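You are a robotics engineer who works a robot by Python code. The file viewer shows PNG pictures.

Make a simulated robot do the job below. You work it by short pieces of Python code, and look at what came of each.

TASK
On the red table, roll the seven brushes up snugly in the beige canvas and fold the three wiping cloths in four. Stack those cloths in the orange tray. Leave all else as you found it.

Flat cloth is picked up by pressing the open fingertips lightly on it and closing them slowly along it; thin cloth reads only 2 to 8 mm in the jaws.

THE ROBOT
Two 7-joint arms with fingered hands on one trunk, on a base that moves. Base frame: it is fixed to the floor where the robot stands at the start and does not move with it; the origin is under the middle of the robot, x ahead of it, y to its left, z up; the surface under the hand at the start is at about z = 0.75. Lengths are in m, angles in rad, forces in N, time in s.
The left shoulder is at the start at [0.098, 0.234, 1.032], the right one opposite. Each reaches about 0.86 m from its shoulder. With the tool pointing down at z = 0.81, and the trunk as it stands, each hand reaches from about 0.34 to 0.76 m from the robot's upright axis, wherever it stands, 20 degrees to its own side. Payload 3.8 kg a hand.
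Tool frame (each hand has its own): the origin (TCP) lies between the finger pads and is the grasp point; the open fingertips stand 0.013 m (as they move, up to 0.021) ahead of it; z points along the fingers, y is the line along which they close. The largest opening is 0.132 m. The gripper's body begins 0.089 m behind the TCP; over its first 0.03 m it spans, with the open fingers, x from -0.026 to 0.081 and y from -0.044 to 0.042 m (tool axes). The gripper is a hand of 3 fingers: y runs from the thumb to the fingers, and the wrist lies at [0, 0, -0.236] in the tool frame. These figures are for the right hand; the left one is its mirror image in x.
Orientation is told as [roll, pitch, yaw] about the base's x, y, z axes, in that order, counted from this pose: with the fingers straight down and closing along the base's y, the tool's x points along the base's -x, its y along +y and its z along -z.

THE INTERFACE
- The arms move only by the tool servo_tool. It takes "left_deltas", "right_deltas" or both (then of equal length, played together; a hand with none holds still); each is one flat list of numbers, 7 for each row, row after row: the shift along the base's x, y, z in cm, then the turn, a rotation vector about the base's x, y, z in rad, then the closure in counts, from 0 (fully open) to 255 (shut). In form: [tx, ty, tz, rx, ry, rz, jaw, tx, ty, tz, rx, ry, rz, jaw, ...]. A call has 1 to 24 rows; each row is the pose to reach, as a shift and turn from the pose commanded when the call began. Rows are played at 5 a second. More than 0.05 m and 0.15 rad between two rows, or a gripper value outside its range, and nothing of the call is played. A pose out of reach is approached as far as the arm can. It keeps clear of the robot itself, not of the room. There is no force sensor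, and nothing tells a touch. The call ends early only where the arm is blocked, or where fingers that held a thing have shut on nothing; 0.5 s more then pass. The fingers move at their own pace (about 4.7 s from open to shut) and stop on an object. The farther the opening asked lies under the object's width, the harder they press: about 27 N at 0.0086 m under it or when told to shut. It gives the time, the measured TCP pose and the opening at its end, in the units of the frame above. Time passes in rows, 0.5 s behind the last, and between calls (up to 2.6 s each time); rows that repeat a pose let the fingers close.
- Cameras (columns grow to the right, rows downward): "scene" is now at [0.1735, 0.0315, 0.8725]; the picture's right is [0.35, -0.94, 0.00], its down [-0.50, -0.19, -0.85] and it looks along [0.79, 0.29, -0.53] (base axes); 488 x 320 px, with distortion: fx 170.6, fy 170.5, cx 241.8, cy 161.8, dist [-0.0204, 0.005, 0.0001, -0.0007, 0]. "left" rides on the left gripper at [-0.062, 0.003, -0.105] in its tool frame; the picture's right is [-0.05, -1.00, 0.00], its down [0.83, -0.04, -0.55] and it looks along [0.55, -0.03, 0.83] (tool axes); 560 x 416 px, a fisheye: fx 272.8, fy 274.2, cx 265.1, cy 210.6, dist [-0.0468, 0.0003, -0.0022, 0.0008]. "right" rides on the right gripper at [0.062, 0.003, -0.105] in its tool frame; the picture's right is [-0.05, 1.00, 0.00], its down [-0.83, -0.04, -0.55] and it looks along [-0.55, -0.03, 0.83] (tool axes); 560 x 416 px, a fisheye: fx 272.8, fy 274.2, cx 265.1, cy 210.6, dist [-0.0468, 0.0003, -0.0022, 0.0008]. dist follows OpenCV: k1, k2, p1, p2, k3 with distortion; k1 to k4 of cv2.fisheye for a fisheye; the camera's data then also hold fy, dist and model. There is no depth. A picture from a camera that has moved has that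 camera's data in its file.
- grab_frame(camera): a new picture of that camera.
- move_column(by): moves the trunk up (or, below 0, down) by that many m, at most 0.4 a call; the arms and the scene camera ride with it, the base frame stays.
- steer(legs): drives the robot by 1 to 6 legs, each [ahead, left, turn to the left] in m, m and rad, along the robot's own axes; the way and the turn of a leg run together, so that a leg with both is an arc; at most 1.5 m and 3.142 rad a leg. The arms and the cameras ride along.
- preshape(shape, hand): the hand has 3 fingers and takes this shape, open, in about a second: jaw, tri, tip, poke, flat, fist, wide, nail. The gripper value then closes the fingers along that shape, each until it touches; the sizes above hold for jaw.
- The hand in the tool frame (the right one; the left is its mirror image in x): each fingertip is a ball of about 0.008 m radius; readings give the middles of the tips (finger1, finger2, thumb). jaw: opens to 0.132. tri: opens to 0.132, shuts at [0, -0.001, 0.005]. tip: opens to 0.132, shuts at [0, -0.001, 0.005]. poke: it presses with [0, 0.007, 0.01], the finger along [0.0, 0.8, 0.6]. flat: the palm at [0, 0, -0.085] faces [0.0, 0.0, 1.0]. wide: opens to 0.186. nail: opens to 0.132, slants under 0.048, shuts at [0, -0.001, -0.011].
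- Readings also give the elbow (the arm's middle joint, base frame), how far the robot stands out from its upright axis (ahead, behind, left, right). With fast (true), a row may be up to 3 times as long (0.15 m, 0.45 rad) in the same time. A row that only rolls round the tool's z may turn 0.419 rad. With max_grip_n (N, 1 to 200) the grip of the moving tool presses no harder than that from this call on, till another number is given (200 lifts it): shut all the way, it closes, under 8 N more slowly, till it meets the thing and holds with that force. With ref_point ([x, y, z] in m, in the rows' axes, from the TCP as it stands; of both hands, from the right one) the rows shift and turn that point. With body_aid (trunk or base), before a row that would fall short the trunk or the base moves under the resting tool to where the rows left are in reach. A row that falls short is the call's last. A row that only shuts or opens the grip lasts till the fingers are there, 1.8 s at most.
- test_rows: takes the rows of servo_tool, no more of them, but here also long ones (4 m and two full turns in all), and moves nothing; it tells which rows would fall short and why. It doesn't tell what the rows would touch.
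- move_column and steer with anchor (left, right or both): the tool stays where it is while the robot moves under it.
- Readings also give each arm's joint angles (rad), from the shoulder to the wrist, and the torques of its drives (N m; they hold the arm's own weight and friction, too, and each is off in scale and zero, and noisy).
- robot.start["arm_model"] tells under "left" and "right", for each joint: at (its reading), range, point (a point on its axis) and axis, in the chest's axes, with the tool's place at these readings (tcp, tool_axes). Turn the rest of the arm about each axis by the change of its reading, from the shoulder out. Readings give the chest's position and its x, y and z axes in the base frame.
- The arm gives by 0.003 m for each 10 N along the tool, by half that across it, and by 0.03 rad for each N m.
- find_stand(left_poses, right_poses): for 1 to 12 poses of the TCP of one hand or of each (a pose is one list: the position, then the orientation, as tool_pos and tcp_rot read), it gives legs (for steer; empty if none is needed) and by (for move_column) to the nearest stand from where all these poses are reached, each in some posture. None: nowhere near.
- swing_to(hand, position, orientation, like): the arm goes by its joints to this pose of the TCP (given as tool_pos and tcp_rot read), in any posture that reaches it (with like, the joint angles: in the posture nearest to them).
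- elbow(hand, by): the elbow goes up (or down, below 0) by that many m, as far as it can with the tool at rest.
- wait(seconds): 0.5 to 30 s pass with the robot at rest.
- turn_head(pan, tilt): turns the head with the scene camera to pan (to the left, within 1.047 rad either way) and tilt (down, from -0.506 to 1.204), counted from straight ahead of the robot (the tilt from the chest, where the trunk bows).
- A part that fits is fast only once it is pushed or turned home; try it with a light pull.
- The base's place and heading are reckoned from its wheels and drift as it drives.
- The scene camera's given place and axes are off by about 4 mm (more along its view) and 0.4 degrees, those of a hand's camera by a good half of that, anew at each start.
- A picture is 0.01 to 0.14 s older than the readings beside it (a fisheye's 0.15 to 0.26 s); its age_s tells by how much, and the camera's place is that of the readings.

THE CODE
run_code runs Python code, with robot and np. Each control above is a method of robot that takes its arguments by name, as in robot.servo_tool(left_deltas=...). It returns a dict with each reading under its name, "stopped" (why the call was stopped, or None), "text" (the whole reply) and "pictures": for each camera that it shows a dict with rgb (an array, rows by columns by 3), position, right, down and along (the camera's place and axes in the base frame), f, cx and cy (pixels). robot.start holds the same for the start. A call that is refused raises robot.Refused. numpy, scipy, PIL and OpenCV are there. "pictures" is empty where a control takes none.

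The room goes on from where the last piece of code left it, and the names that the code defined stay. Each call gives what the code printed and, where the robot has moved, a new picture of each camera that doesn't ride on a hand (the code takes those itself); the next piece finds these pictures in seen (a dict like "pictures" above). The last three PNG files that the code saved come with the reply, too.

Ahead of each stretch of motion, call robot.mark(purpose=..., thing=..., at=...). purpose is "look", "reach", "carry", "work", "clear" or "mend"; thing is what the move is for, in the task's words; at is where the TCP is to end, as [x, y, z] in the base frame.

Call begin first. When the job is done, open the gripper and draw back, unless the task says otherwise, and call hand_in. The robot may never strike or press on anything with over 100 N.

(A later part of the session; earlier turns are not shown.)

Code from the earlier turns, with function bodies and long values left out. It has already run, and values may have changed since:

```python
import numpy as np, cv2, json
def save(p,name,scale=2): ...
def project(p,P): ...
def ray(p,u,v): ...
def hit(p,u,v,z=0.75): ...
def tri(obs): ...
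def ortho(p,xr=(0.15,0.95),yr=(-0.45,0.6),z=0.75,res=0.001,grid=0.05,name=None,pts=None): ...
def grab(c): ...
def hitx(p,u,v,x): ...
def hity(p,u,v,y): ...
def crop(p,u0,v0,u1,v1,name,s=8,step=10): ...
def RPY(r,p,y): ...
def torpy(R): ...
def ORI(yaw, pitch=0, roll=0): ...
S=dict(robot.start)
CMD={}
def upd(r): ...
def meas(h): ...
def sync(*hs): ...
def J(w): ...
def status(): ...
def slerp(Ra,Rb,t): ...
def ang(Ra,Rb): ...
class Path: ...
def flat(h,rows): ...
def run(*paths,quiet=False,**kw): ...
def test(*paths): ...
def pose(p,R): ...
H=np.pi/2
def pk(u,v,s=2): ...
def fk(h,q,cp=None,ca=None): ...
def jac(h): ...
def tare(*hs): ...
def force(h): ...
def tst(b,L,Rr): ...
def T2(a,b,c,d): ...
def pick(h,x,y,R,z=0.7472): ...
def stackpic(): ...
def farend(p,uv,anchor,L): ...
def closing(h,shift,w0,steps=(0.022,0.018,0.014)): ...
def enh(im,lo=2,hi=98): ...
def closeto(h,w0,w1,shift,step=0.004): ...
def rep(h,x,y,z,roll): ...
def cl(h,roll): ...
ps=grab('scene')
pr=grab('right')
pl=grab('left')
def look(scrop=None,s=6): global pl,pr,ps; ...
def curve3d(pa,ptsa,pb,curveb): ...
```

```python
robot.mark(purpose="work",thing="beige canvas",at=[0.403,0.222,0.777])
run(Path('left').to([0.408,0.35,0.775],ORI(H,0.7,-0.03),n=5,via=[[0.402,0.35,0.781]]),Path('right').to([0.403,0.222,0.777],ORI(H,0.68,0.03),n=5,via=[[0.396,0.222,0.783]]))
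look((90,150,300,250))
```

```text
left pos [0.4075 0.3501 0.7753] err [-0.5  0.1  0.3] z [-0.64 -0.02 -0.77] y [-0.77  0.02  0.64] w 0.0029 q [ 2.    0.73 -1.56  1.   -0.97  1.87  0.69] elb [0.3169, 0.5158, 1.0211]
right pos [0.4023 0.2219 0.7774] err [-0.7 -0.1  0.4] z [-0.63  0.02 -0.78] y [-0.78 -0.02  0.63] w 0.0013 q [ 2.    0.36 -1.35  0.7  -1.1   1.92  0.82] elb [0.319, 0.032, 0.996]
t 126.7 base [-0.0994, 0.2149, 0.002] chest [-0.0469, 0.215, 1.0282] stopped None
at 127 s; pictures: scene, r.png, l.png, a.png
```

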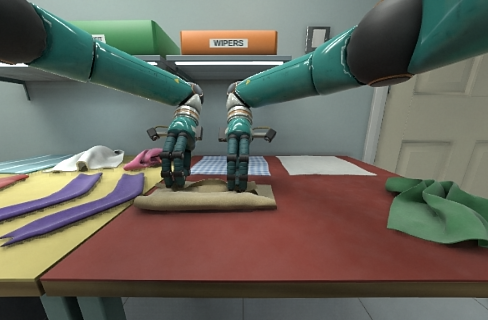

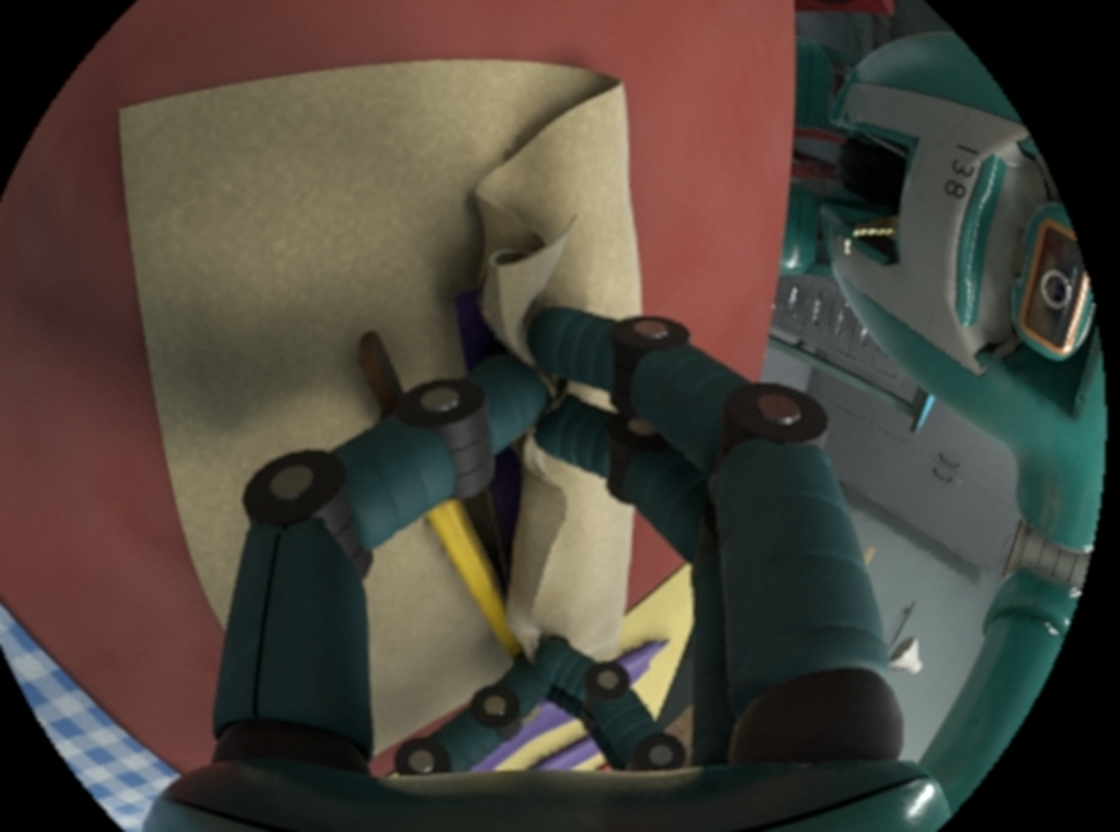

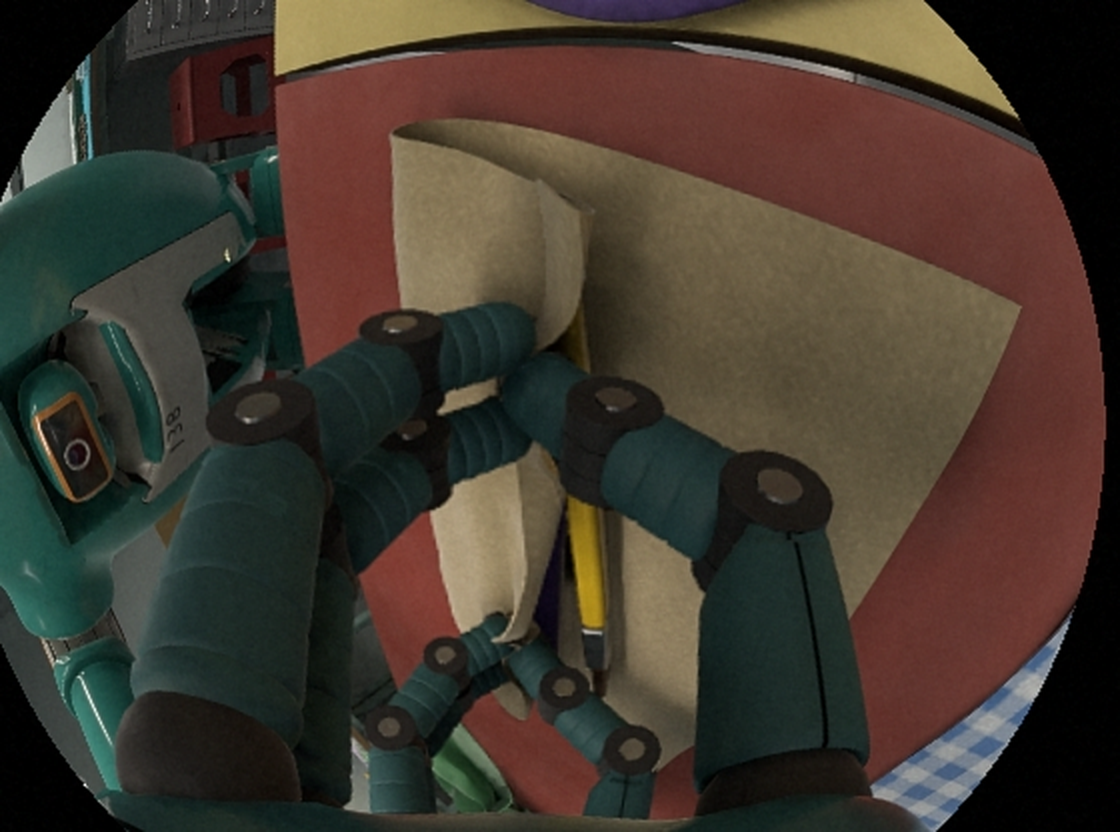

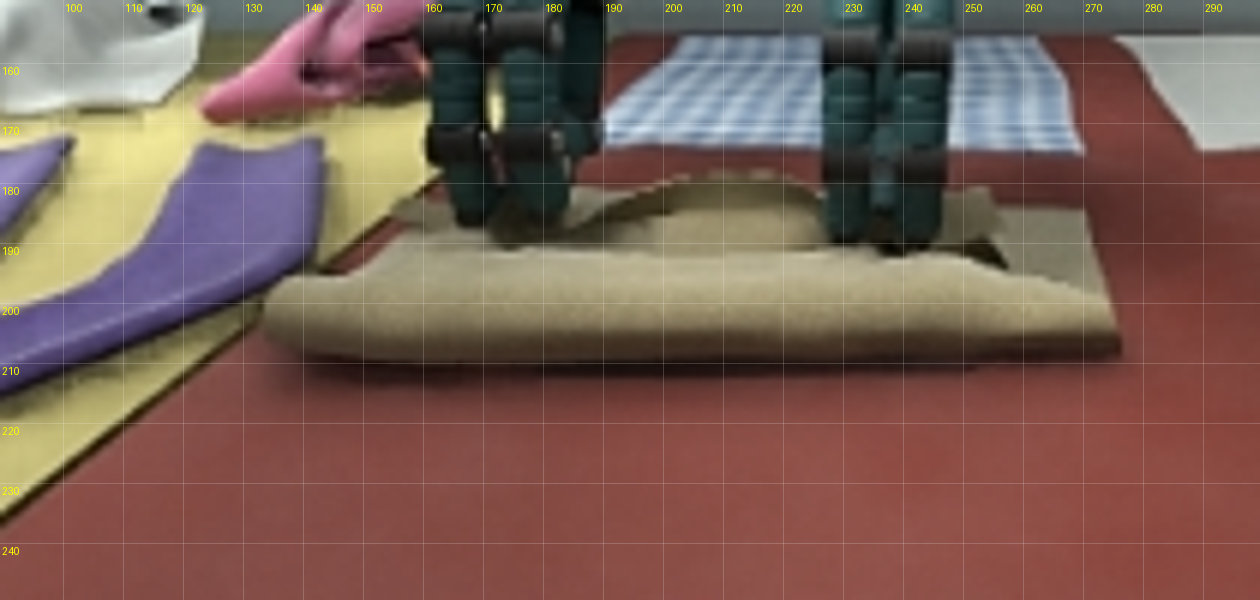

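```python
print(tri([(pl,*pk(601,692)),(pr,*pk(370,335))]))
print('yellow mid',hit(pl,*pk(585,530),z=0.757),hit(pl,*pk(578,330),z=0.757),hit(pr,*pk(450,515),z=0.759),hit(pr,*pk(510,645),z=0.759))
print('purple',hit(pr,*pk(460,298),z=0.757),hit(pr,*pk(497,520),z=0.757))
print('back',[hit(ps,u,v,0.752).round(3) for u,v in [(140,209),(200,210),(270,208)]])
print('far',hit(pr,*pk(120,110),z=0.751),hit(pl,*pk(1021,307),z=0.749))
```

```text
(array([0.4303343 , 0.20573921, 0.7539044 ]), [0.0020918356070927222, 0.0020918356070926854])
yellow mid [0.41457433 0.2974533  0.757     ] [0.40580235 0.35914006 0.757     ] [0.41827694 0.26349896 0.759     ] [0.40390671 0.3481337  0.759     ]
purple [0.40561353 0.20350629 0.757     ] [0.4016242  0.27789782 0.757     ]
back [array([0.35 , 0.391, 0.752]), array([0.347, 0.286, 0.752]), array([0.354, 0.166, 0.752])]
far [0.47118038 0.14304139 0.751     ] [0.4996985  0.39800905 0.749     ]
at 127 s; pictures: none, as the robot has not moved
```

```python
robot.mark(purpose="mend",thing="beige canvas",at=[0.392,0.222,0.79])
Rr=CMD['right'][1]
run(Path('right').to(d=Rr[:,1]*0.017+np.array([0.003,0,0.002]),j=J(0.036),n=7))
look((130,150,300,230),s=8)
```

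```text
left pos [0.4076 0.3502 0.7752] err [-0.4  0.2  0.2] z [-0.64 -0.02 -0.77] y [-0.77  0.02  0.64] w 0.0029 q [ 2.    0.73 -1.56  1.   -0.97  1.87  0.69] elb [0.3169, 0.5158, 1.0211]
right pos [0.3925 0.2213 0.7895] err [-0.3 -0.4 -0.2] z [-0.63  0.02 -0.78] y [-0.78 -0.01  0.63] w 0.0362 q [ 2.    0.41 -1.34  0.82 -1.07  1.91  0.9 ] elb [0.3209, 0.015, 1.001]
t 128.5 base [-0.0994, 0.2149, 0.002] chest [-0.0468, 0.215, 1.0282] stopped None
at 128 s; pictures: scene, r.png, l.png, a.png
```

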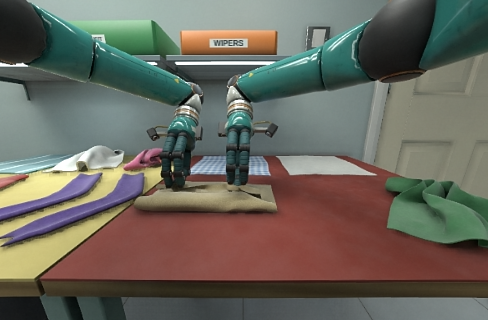

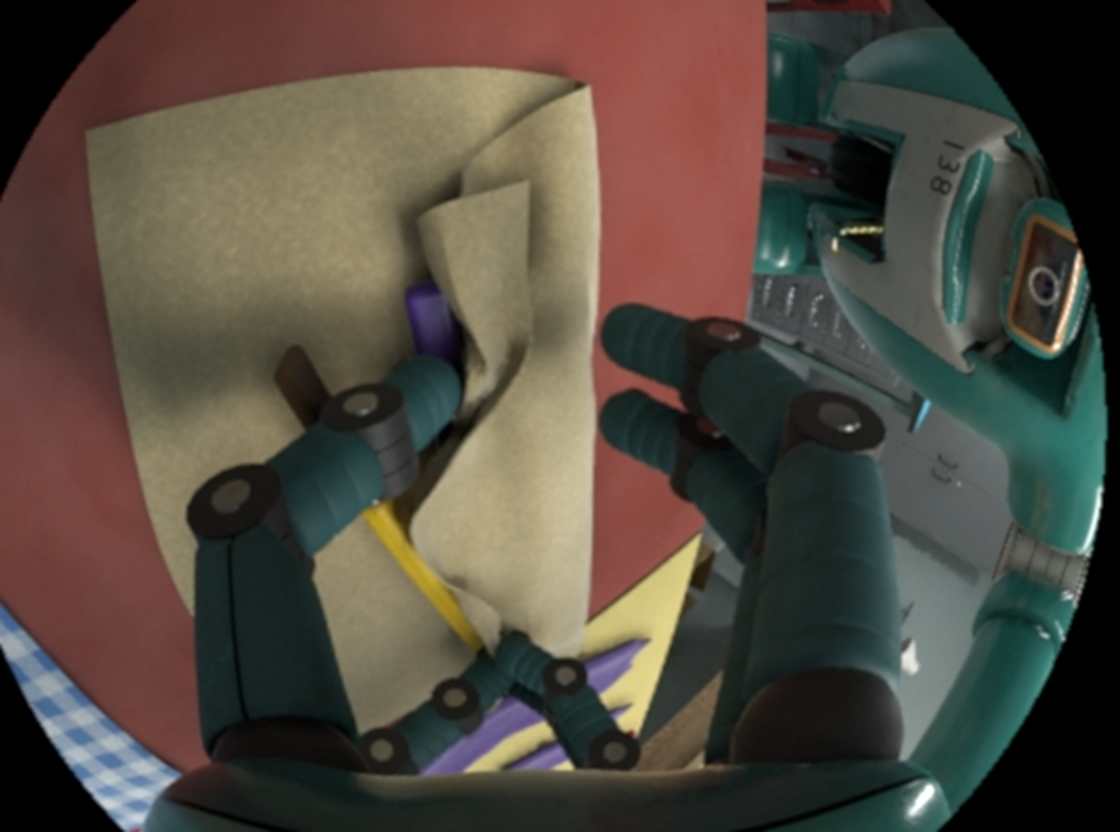

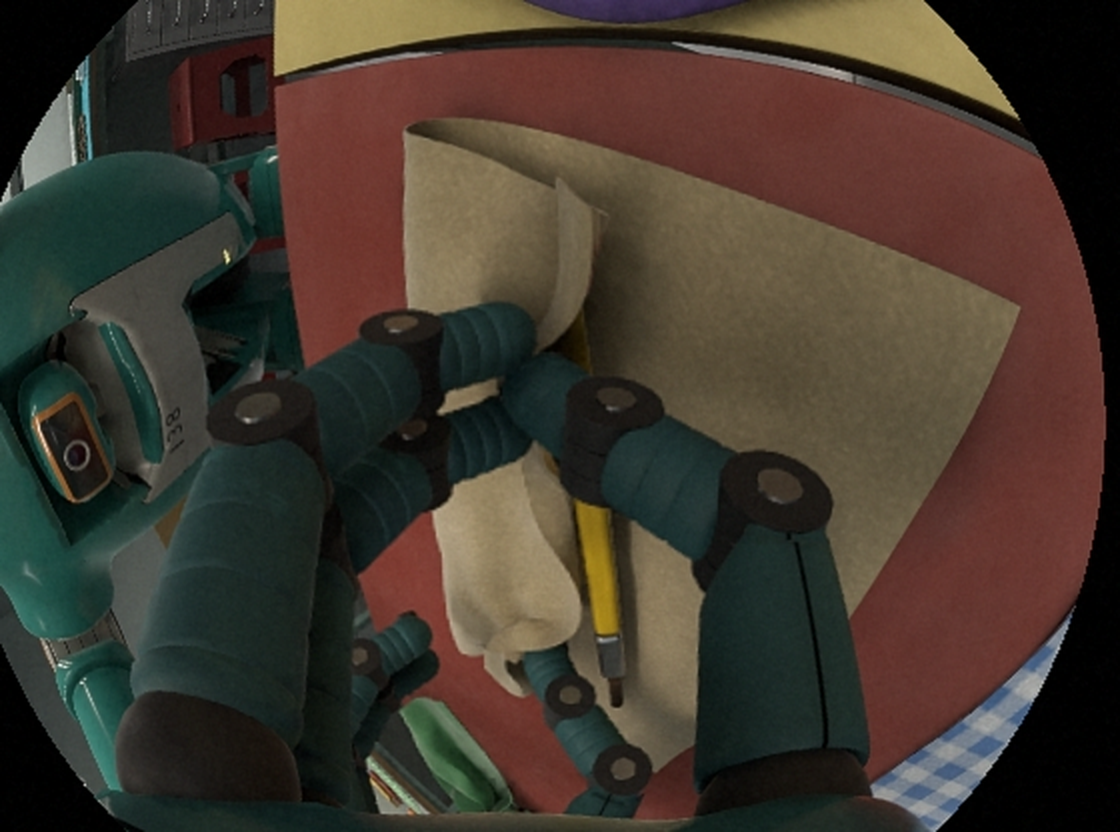

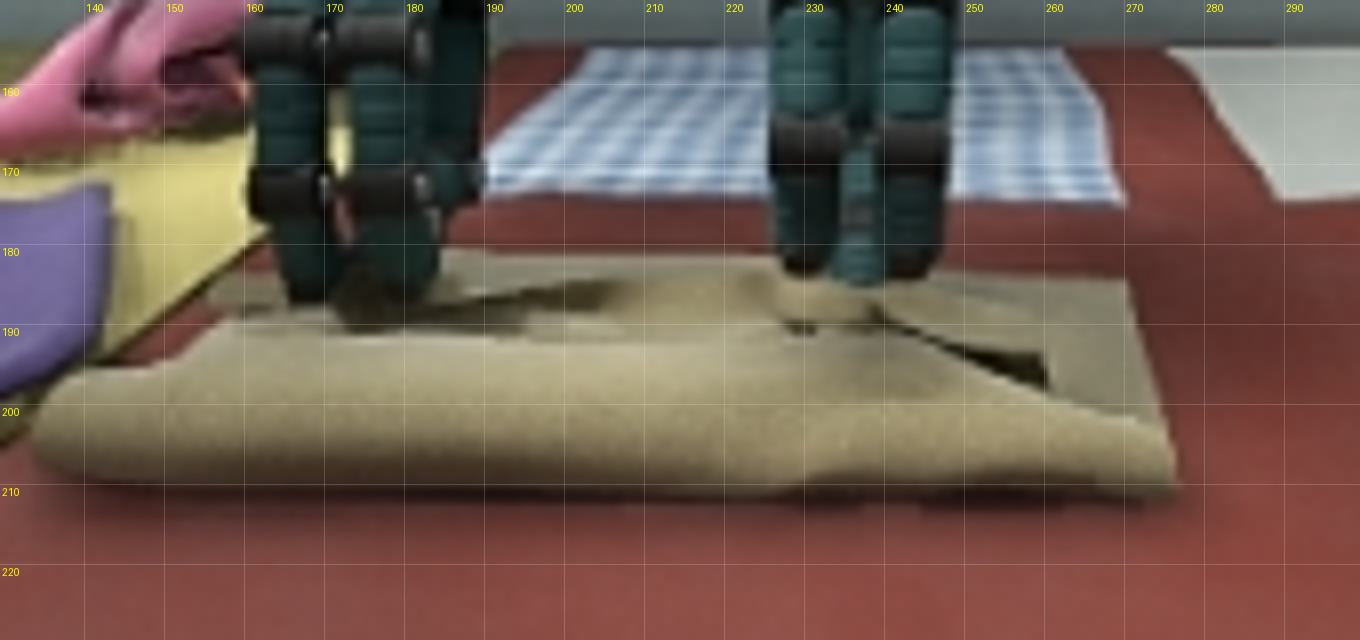

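```python
robot.mark(purpose="mend",thing="seven brushes",at=[0.392,0.255,0.80])
P=Path('right').to(d=[0.004,0,0.018],n=3).to([0.395,0.255,0.815],ORI(H,0.0,0.08),j=J(0.10),n=12,jnow=True)
run(P,max_grip_n=10)
look((130,140,300,230),s=8)
ortho(pr,xr=(0.31,0.52),yr=(0.13,0.42),z=0.759,res=0.0003,grid=0.01,name='b.png');
```

```text
left pos [0.4076 0.3502 0.7753] err [-0.4  0.2  0.3] z [-0.64 -0.02 -0.77] y [-0.77  0.02  0.64] w 0.0029 q [ 2.    0.74 -1.56  1.   -0.97  1.87  0.69] elb [0.317, 0.5169, 1.0211]
right pos [0.3943 0.255  0.8159] err [-0.7  0.   0.9] z [ 0.    0.08 -1.  ] y [-1.  0.  0.] w 0.0992 q [ 2.14  0.68 -1.39  1.63 -1.46  1.43  1.42] elb [0.3209, -0.0551, 1.065]
t 131.8 base [-0.0994, 0.2149, 0.002] chest [-0.0467, 0.2147, 1.0276] stopped None
at 132 s; pictures: scene, l.png, a.png, b.png
```

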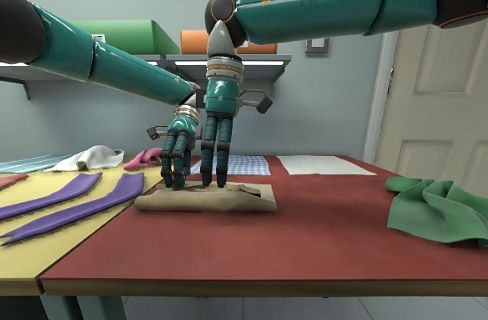

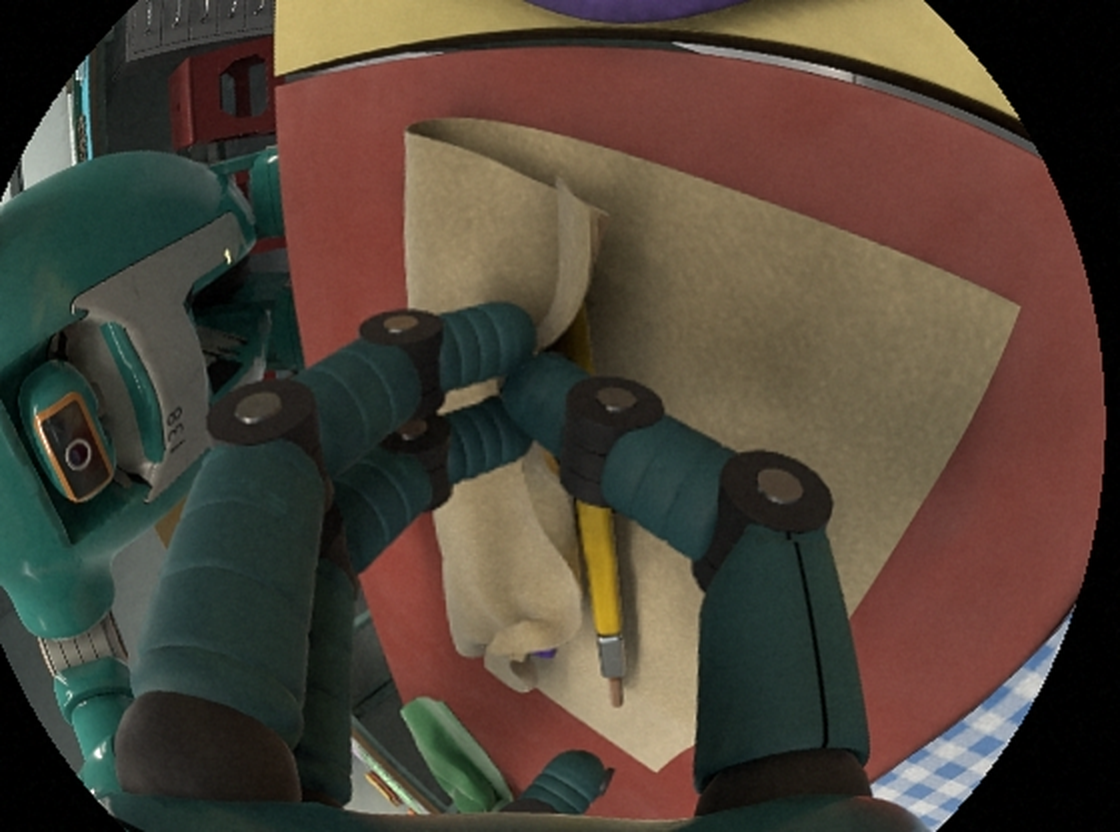

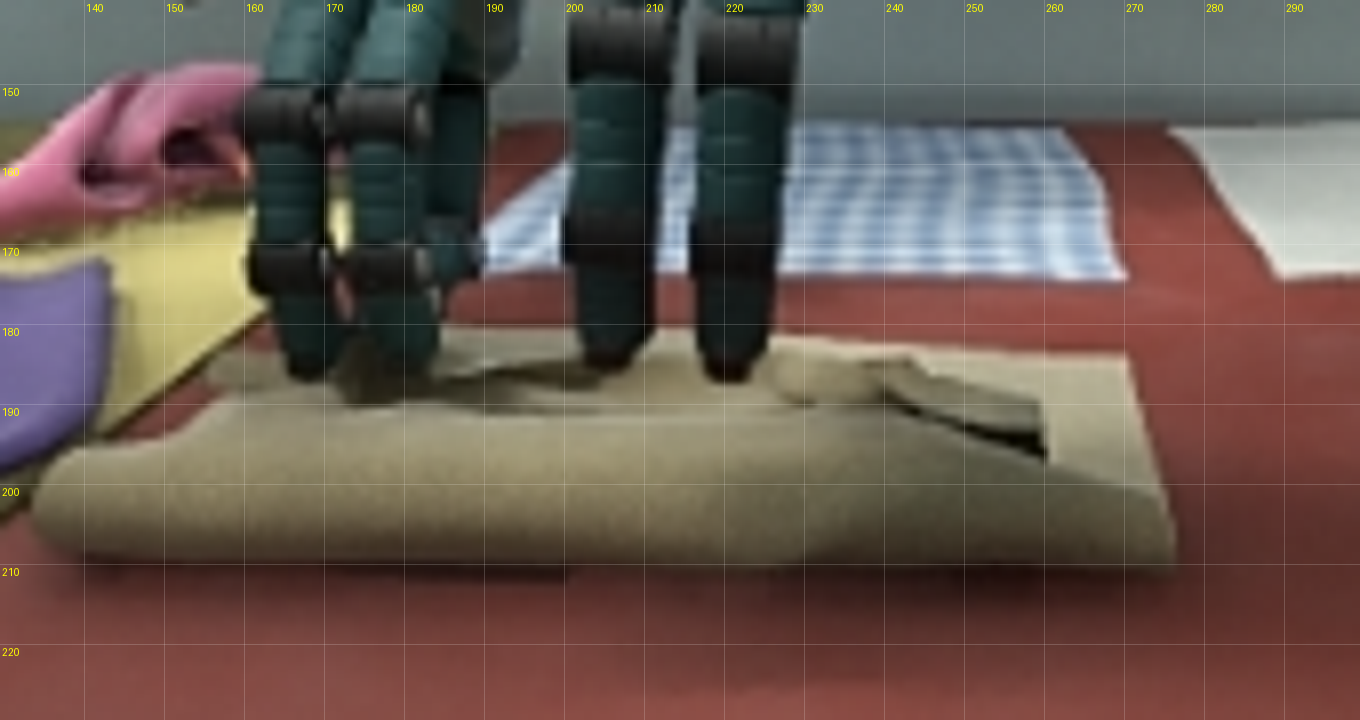

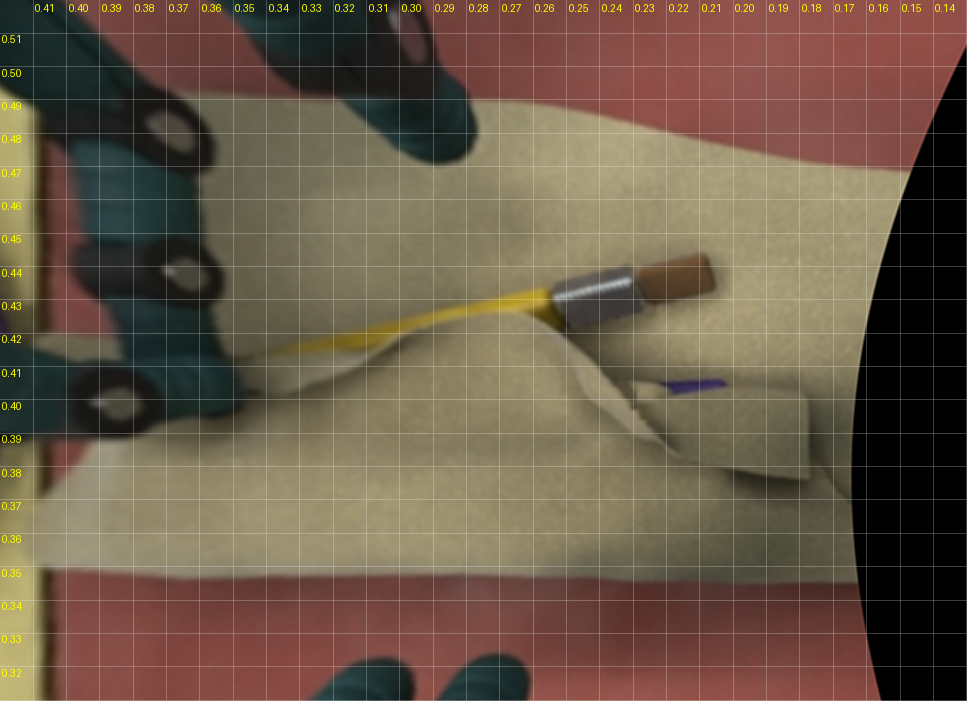

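```python
P=Path('right').to([0.389,0.252,0.7665],n=5)
P.to([0.383,0.252,0.7665],j=J(0.069),n=6).to([0.374,0.252,0.7665],j=J(0.049),n=5)
run(P,max_grip_n=10); print(S['right_fingertips'])
look((130,150,300,230),s=8)
```

```text
left pos [0.4073 0.3502 0.7753] err [-0.7  0.2  0.3] z [-0.64 -0.02 -0.77] y [-0.77  0.02  0.64] w 0.0029 q [ 2.    0.74 -1.56  1.   -0.97  1.87  0.69] elb [0.317, 0.5169, 1.0211]
right pos [0.3742 0.2528 0.7693] err [0.2 0.8 2.8] z [ 0.01  0.08 -1.  ] y [-1.  0. -0.] w 0.0499 q [ 2.07  0.67 -1.43  1.72 -1.55  1.37  1.5 ] elb [0.322, -0.059, 1.0411]
t 137.1 base [-0.0994, 0.2149, 0.002] chest [-0.0469, 0.2147, 1.0277] stopped None
[[0.0119, 0.0325, 0.0052], [-0.011, 0.0316, 0.0051], [-0.0002, -0.0336, 0.0044]]
at 137 s; pictures: scene, r.png, l.png, a.png
```

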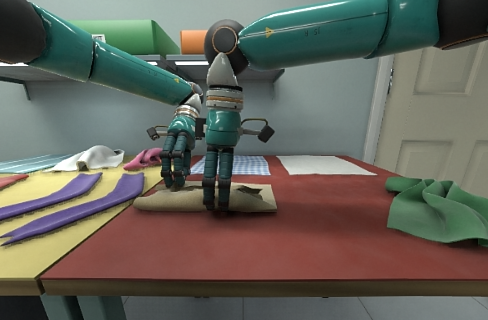

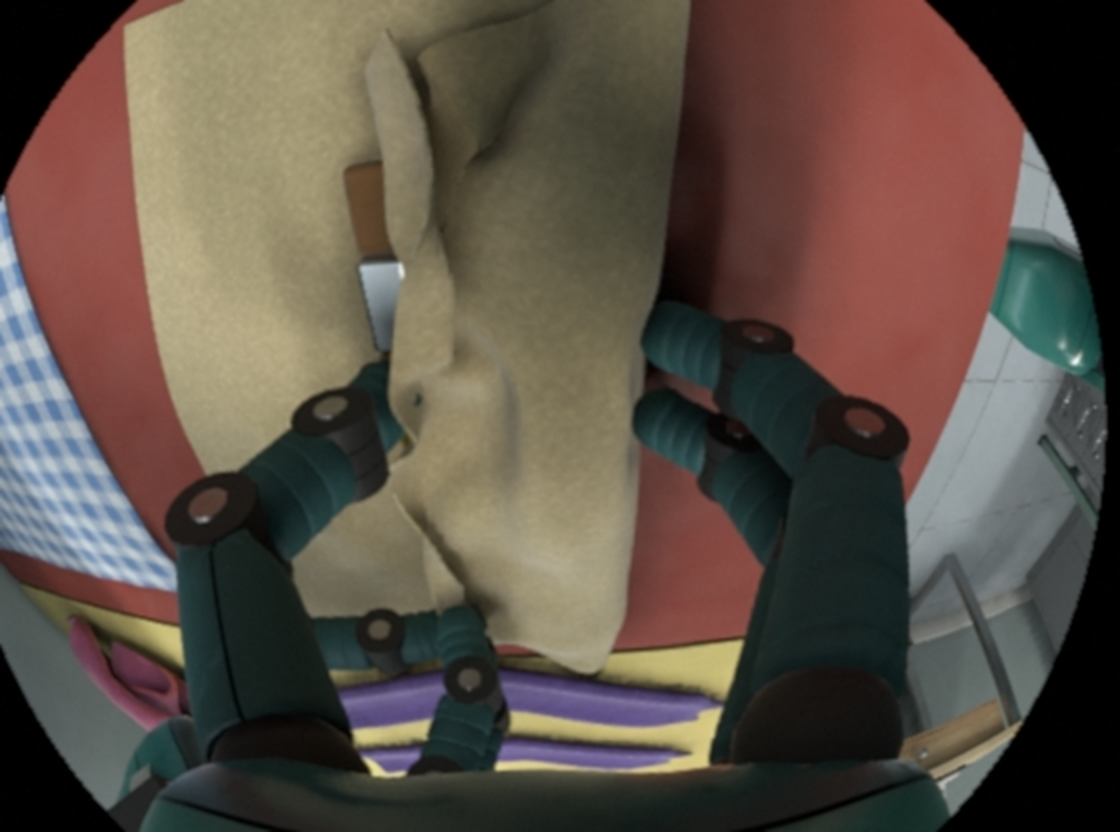

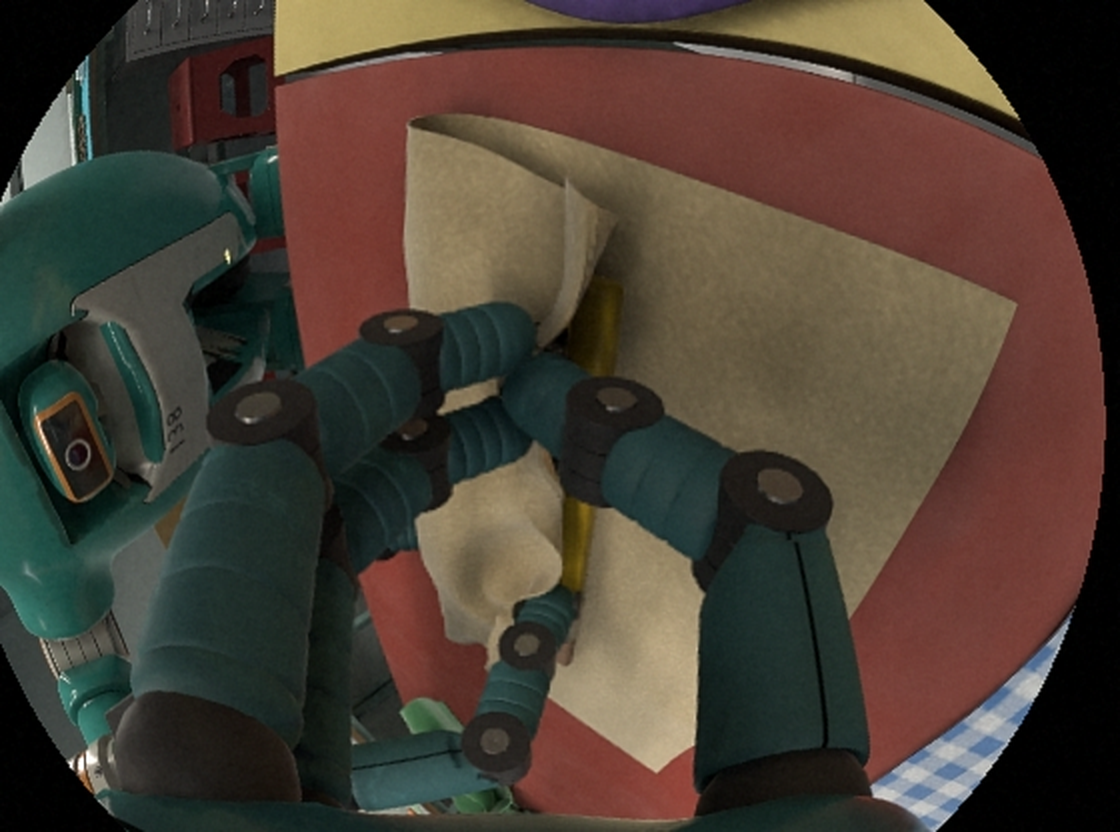

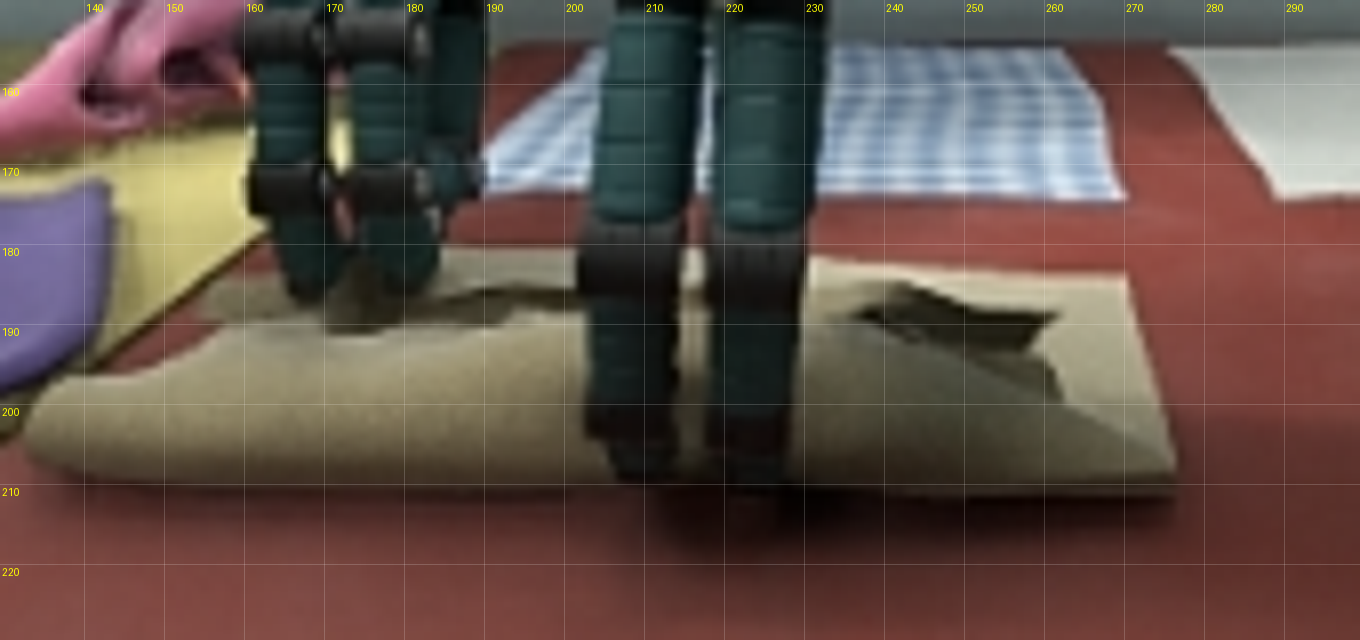

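```python
robot.mark(purpose="mend",thing="beige canvas",at=[0.275,0.35,0.79])
PR=Path('right').to([0.381,0.252,0.772],j=J(0.066),n=3).to([0.385,0.24,0.81],n=2).to([0.40,0.20,0.83],ORI(H),n=3)
PL=Path('left').hold(6).to([0.36,0.35,0.812],ORI(H,0.3,-0.12),n=5,via=[[0.40,0.35,0.80]]).to([0.285,0.352,0.795],ORI(H,-0.1,-0.3),n=6,via=[[0.315,0.35,0.815]])
run(PL,PR)
look((100,150,300,250),s=7)
ortho(pr,xr=(0.26,0.52),yr=(0.13,0.42),z=0.759,res=0.0003,grid=0.01,name='b.png');
```

```text
left pos [0.2846 0.3516 0.7952] err [-0.4 -0.4  0.2] z [ 0.1  -0.3  -0.95] y [-1.   -0.03 -0.09] w 0.0027 q [ 2.    1.48 -1.49  2.46 -1.62  1.03  1.47] elb [0.1922, 0.7041, 1.0872]
right pos [0.3998 0.2    0.8295] err [-0.2  0.  -0.5] z [ 0.  0. -1.] y [-1.  0.  0.] w 0.0662 q [ 2.14  0.78 -1.38  1.69 -1.44  1.52  1.38] elb [0.3149, -0.0869, 1.0768]
t 141.3 base [-0.0994, 0.2149, 0.002] chest [-0.0466, 0.2148, 1.0279] stopped None
at 141 s; pictures: scene, l.png, a.png, b.png
```

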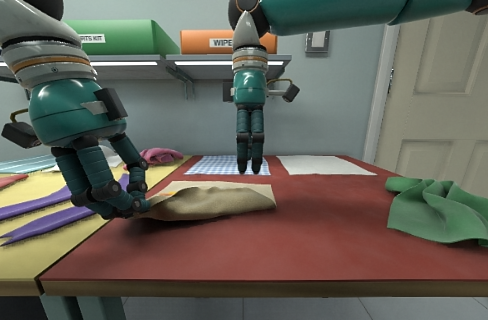

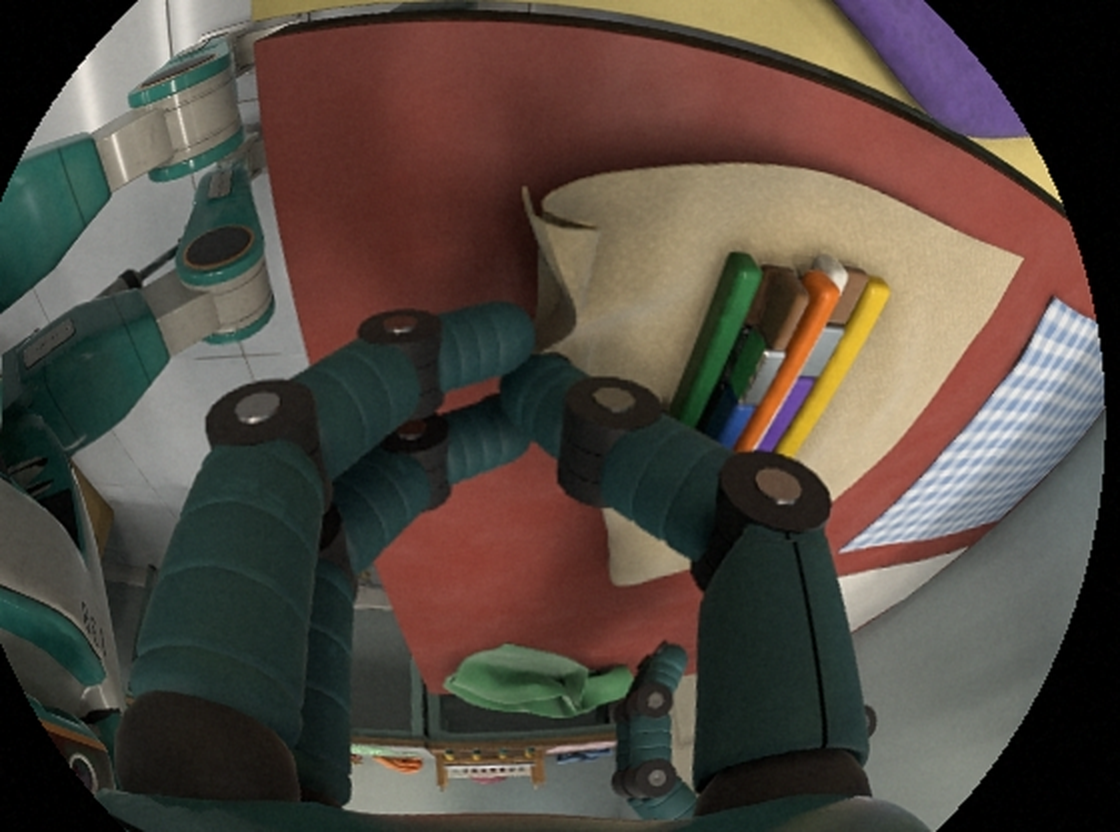

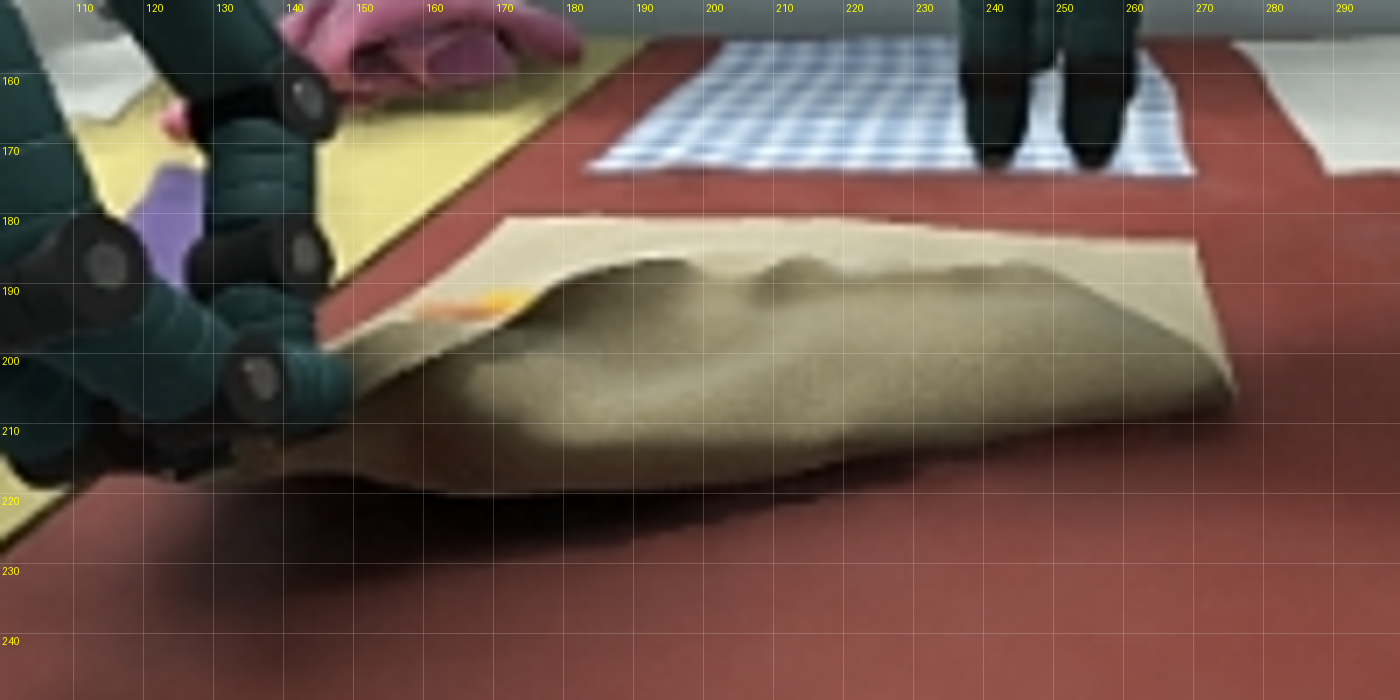

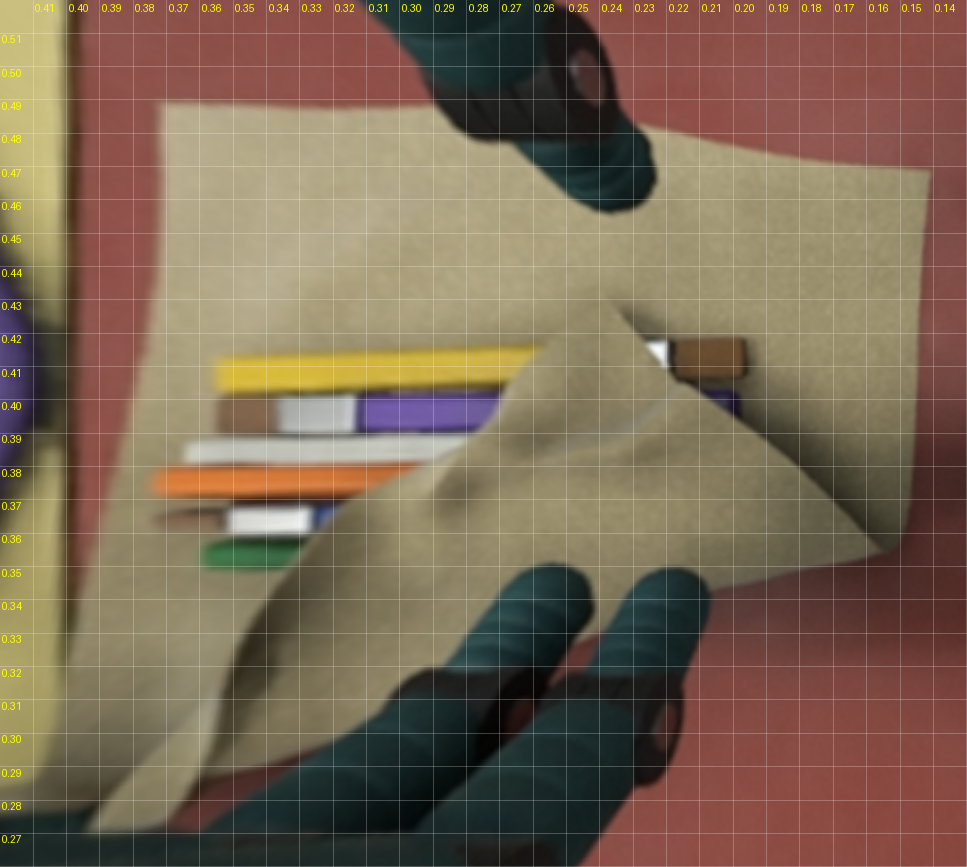

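```python
crop(pr,150,130,330,300,'b.png',s=6)
for q in [(0.429,0.238),(0.414,0.258),(0.39,0.274),(0.405,0.215)]:
    u,v,_=project(pr,np.array([q[0],q[1],0.759])); d=ray(pr,float(u),float(v))
    print(q,[(z,np.round(project(ps,hit(pr,float(u),float(v),z))[:2],1),hit(pr,float(u),float(v),z).round(3)) for z in (0.762,0.77,0.778)])
crop(ps,170,175,270,215,'a.png',s=13)
```

```text
(0.429, 0.238) [(0.762, array([231.9, 185.9]), array([0.428, 0.236, 0.762])), (0.77, array([234. , 182.7]), array([0.427, 0.232, 0.77 ])), (0.778, array([236.1, 179.4]), array([0.426, 0.227, 0.778]))]
(0.414, 0.258) [(0.762, array([222. , 188.7]), array([0.414, 0.256, 0.762])), (0.77, array([224.5, 185.2]), array([0.413, 0.25 , 0.77 ])), (0.778, array([227.1, 181.7]), array([0.412, 0.245, 0.778]))]
(0.39, 0.274) [(0.762, array([212.5, 193.6]), array([0.39 , 0.272, 0.762])), (0.77, array([215.6, 189.7]), array([0.39 , 0.265, 0.77 ])), (0.778, array([218.7, 185.7]), array([0.391, 0.259, 0.778]))]
(0.405, 0.215) [(0.762, array([242.5, 190.4]), array([0.405, 0.214, 0.762])), (0.77, array([244.3, 186.8]), array([0.405, 0.21 , 0.77 ])), (0.778, array([246.1, 183.1]), array([0.404, 0.207, 0.778]))]
at 141 s; pictures: b.png, a.png
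```

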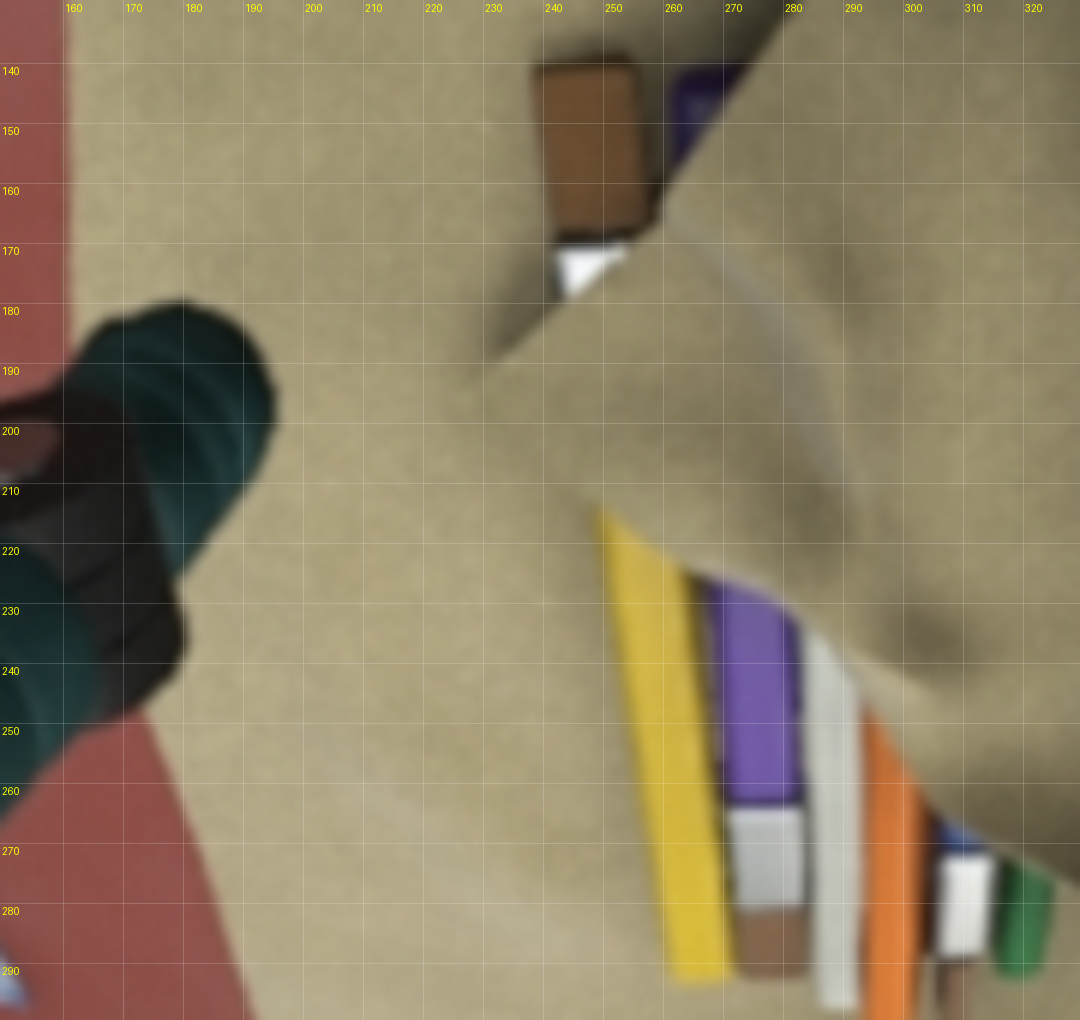

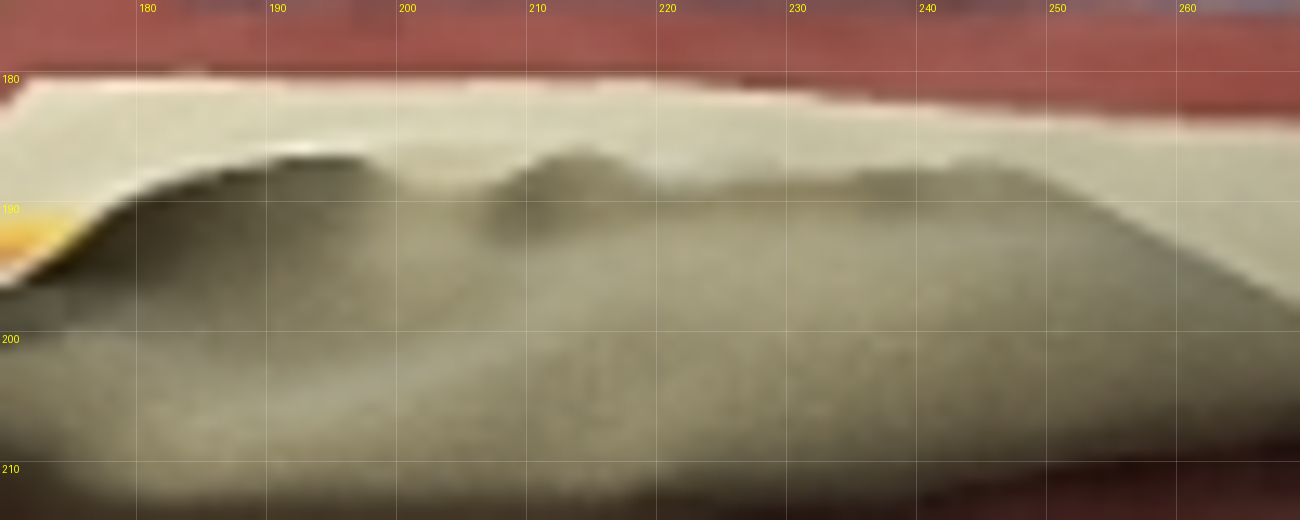

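```python
robot.mark(purpose="mend",thing="beige canvas",at=[0.27,0.19,0.77])
P=Path('right').to([0.392,0.312,0.815],ORI(H,0,0.15),j=J(0.012),n=9,jnow=True).to([0.388,0.312,0.790],n=2)
P.to([0.335,0.288,0.788],n=4).to([0.315,0.262,0.772],n=3).to([0.27,0.185,0.769],ORI(H,0,0.05),n=6)
run(P)
look((100,150,330,270),s=6)
ortho(pr,xr=(0.20,0.52),yr=(0.10,0.42),z=0.755,res=0.0004,grid=0.02,name='b.png');
```

```text
left pos [0.285  0.3517 0.7949] err [ 0.  -0.3 -0.1] z [ 0.1  -0.29 -0.95] y [-1.   -0.03 -0.09] w 0.0025 q [ 1.99  1.48 -1.49  2.46 -1.62  1.03  1.47] elb [0.1922, 0.7042, 1.088]
right pos [0.2697 0.1846 0.7693] err [-0.3 -0.4  0.3] z [ 0.    0.05 -1.  ] y [-1.  0. -0.] w 0.0124 q [ 2.05  0.87 -1.46  2.22 -1.61  1.36  1.81] elb [0.308, -0.1209, 1.0529]
t 146.5 base [-0.0994, 0.2149, 0.002] chest [-0.0467, 0.2149, 1.0286] stopped None
at 147 s; pictures: scene, l.png, a.png, b.png
```

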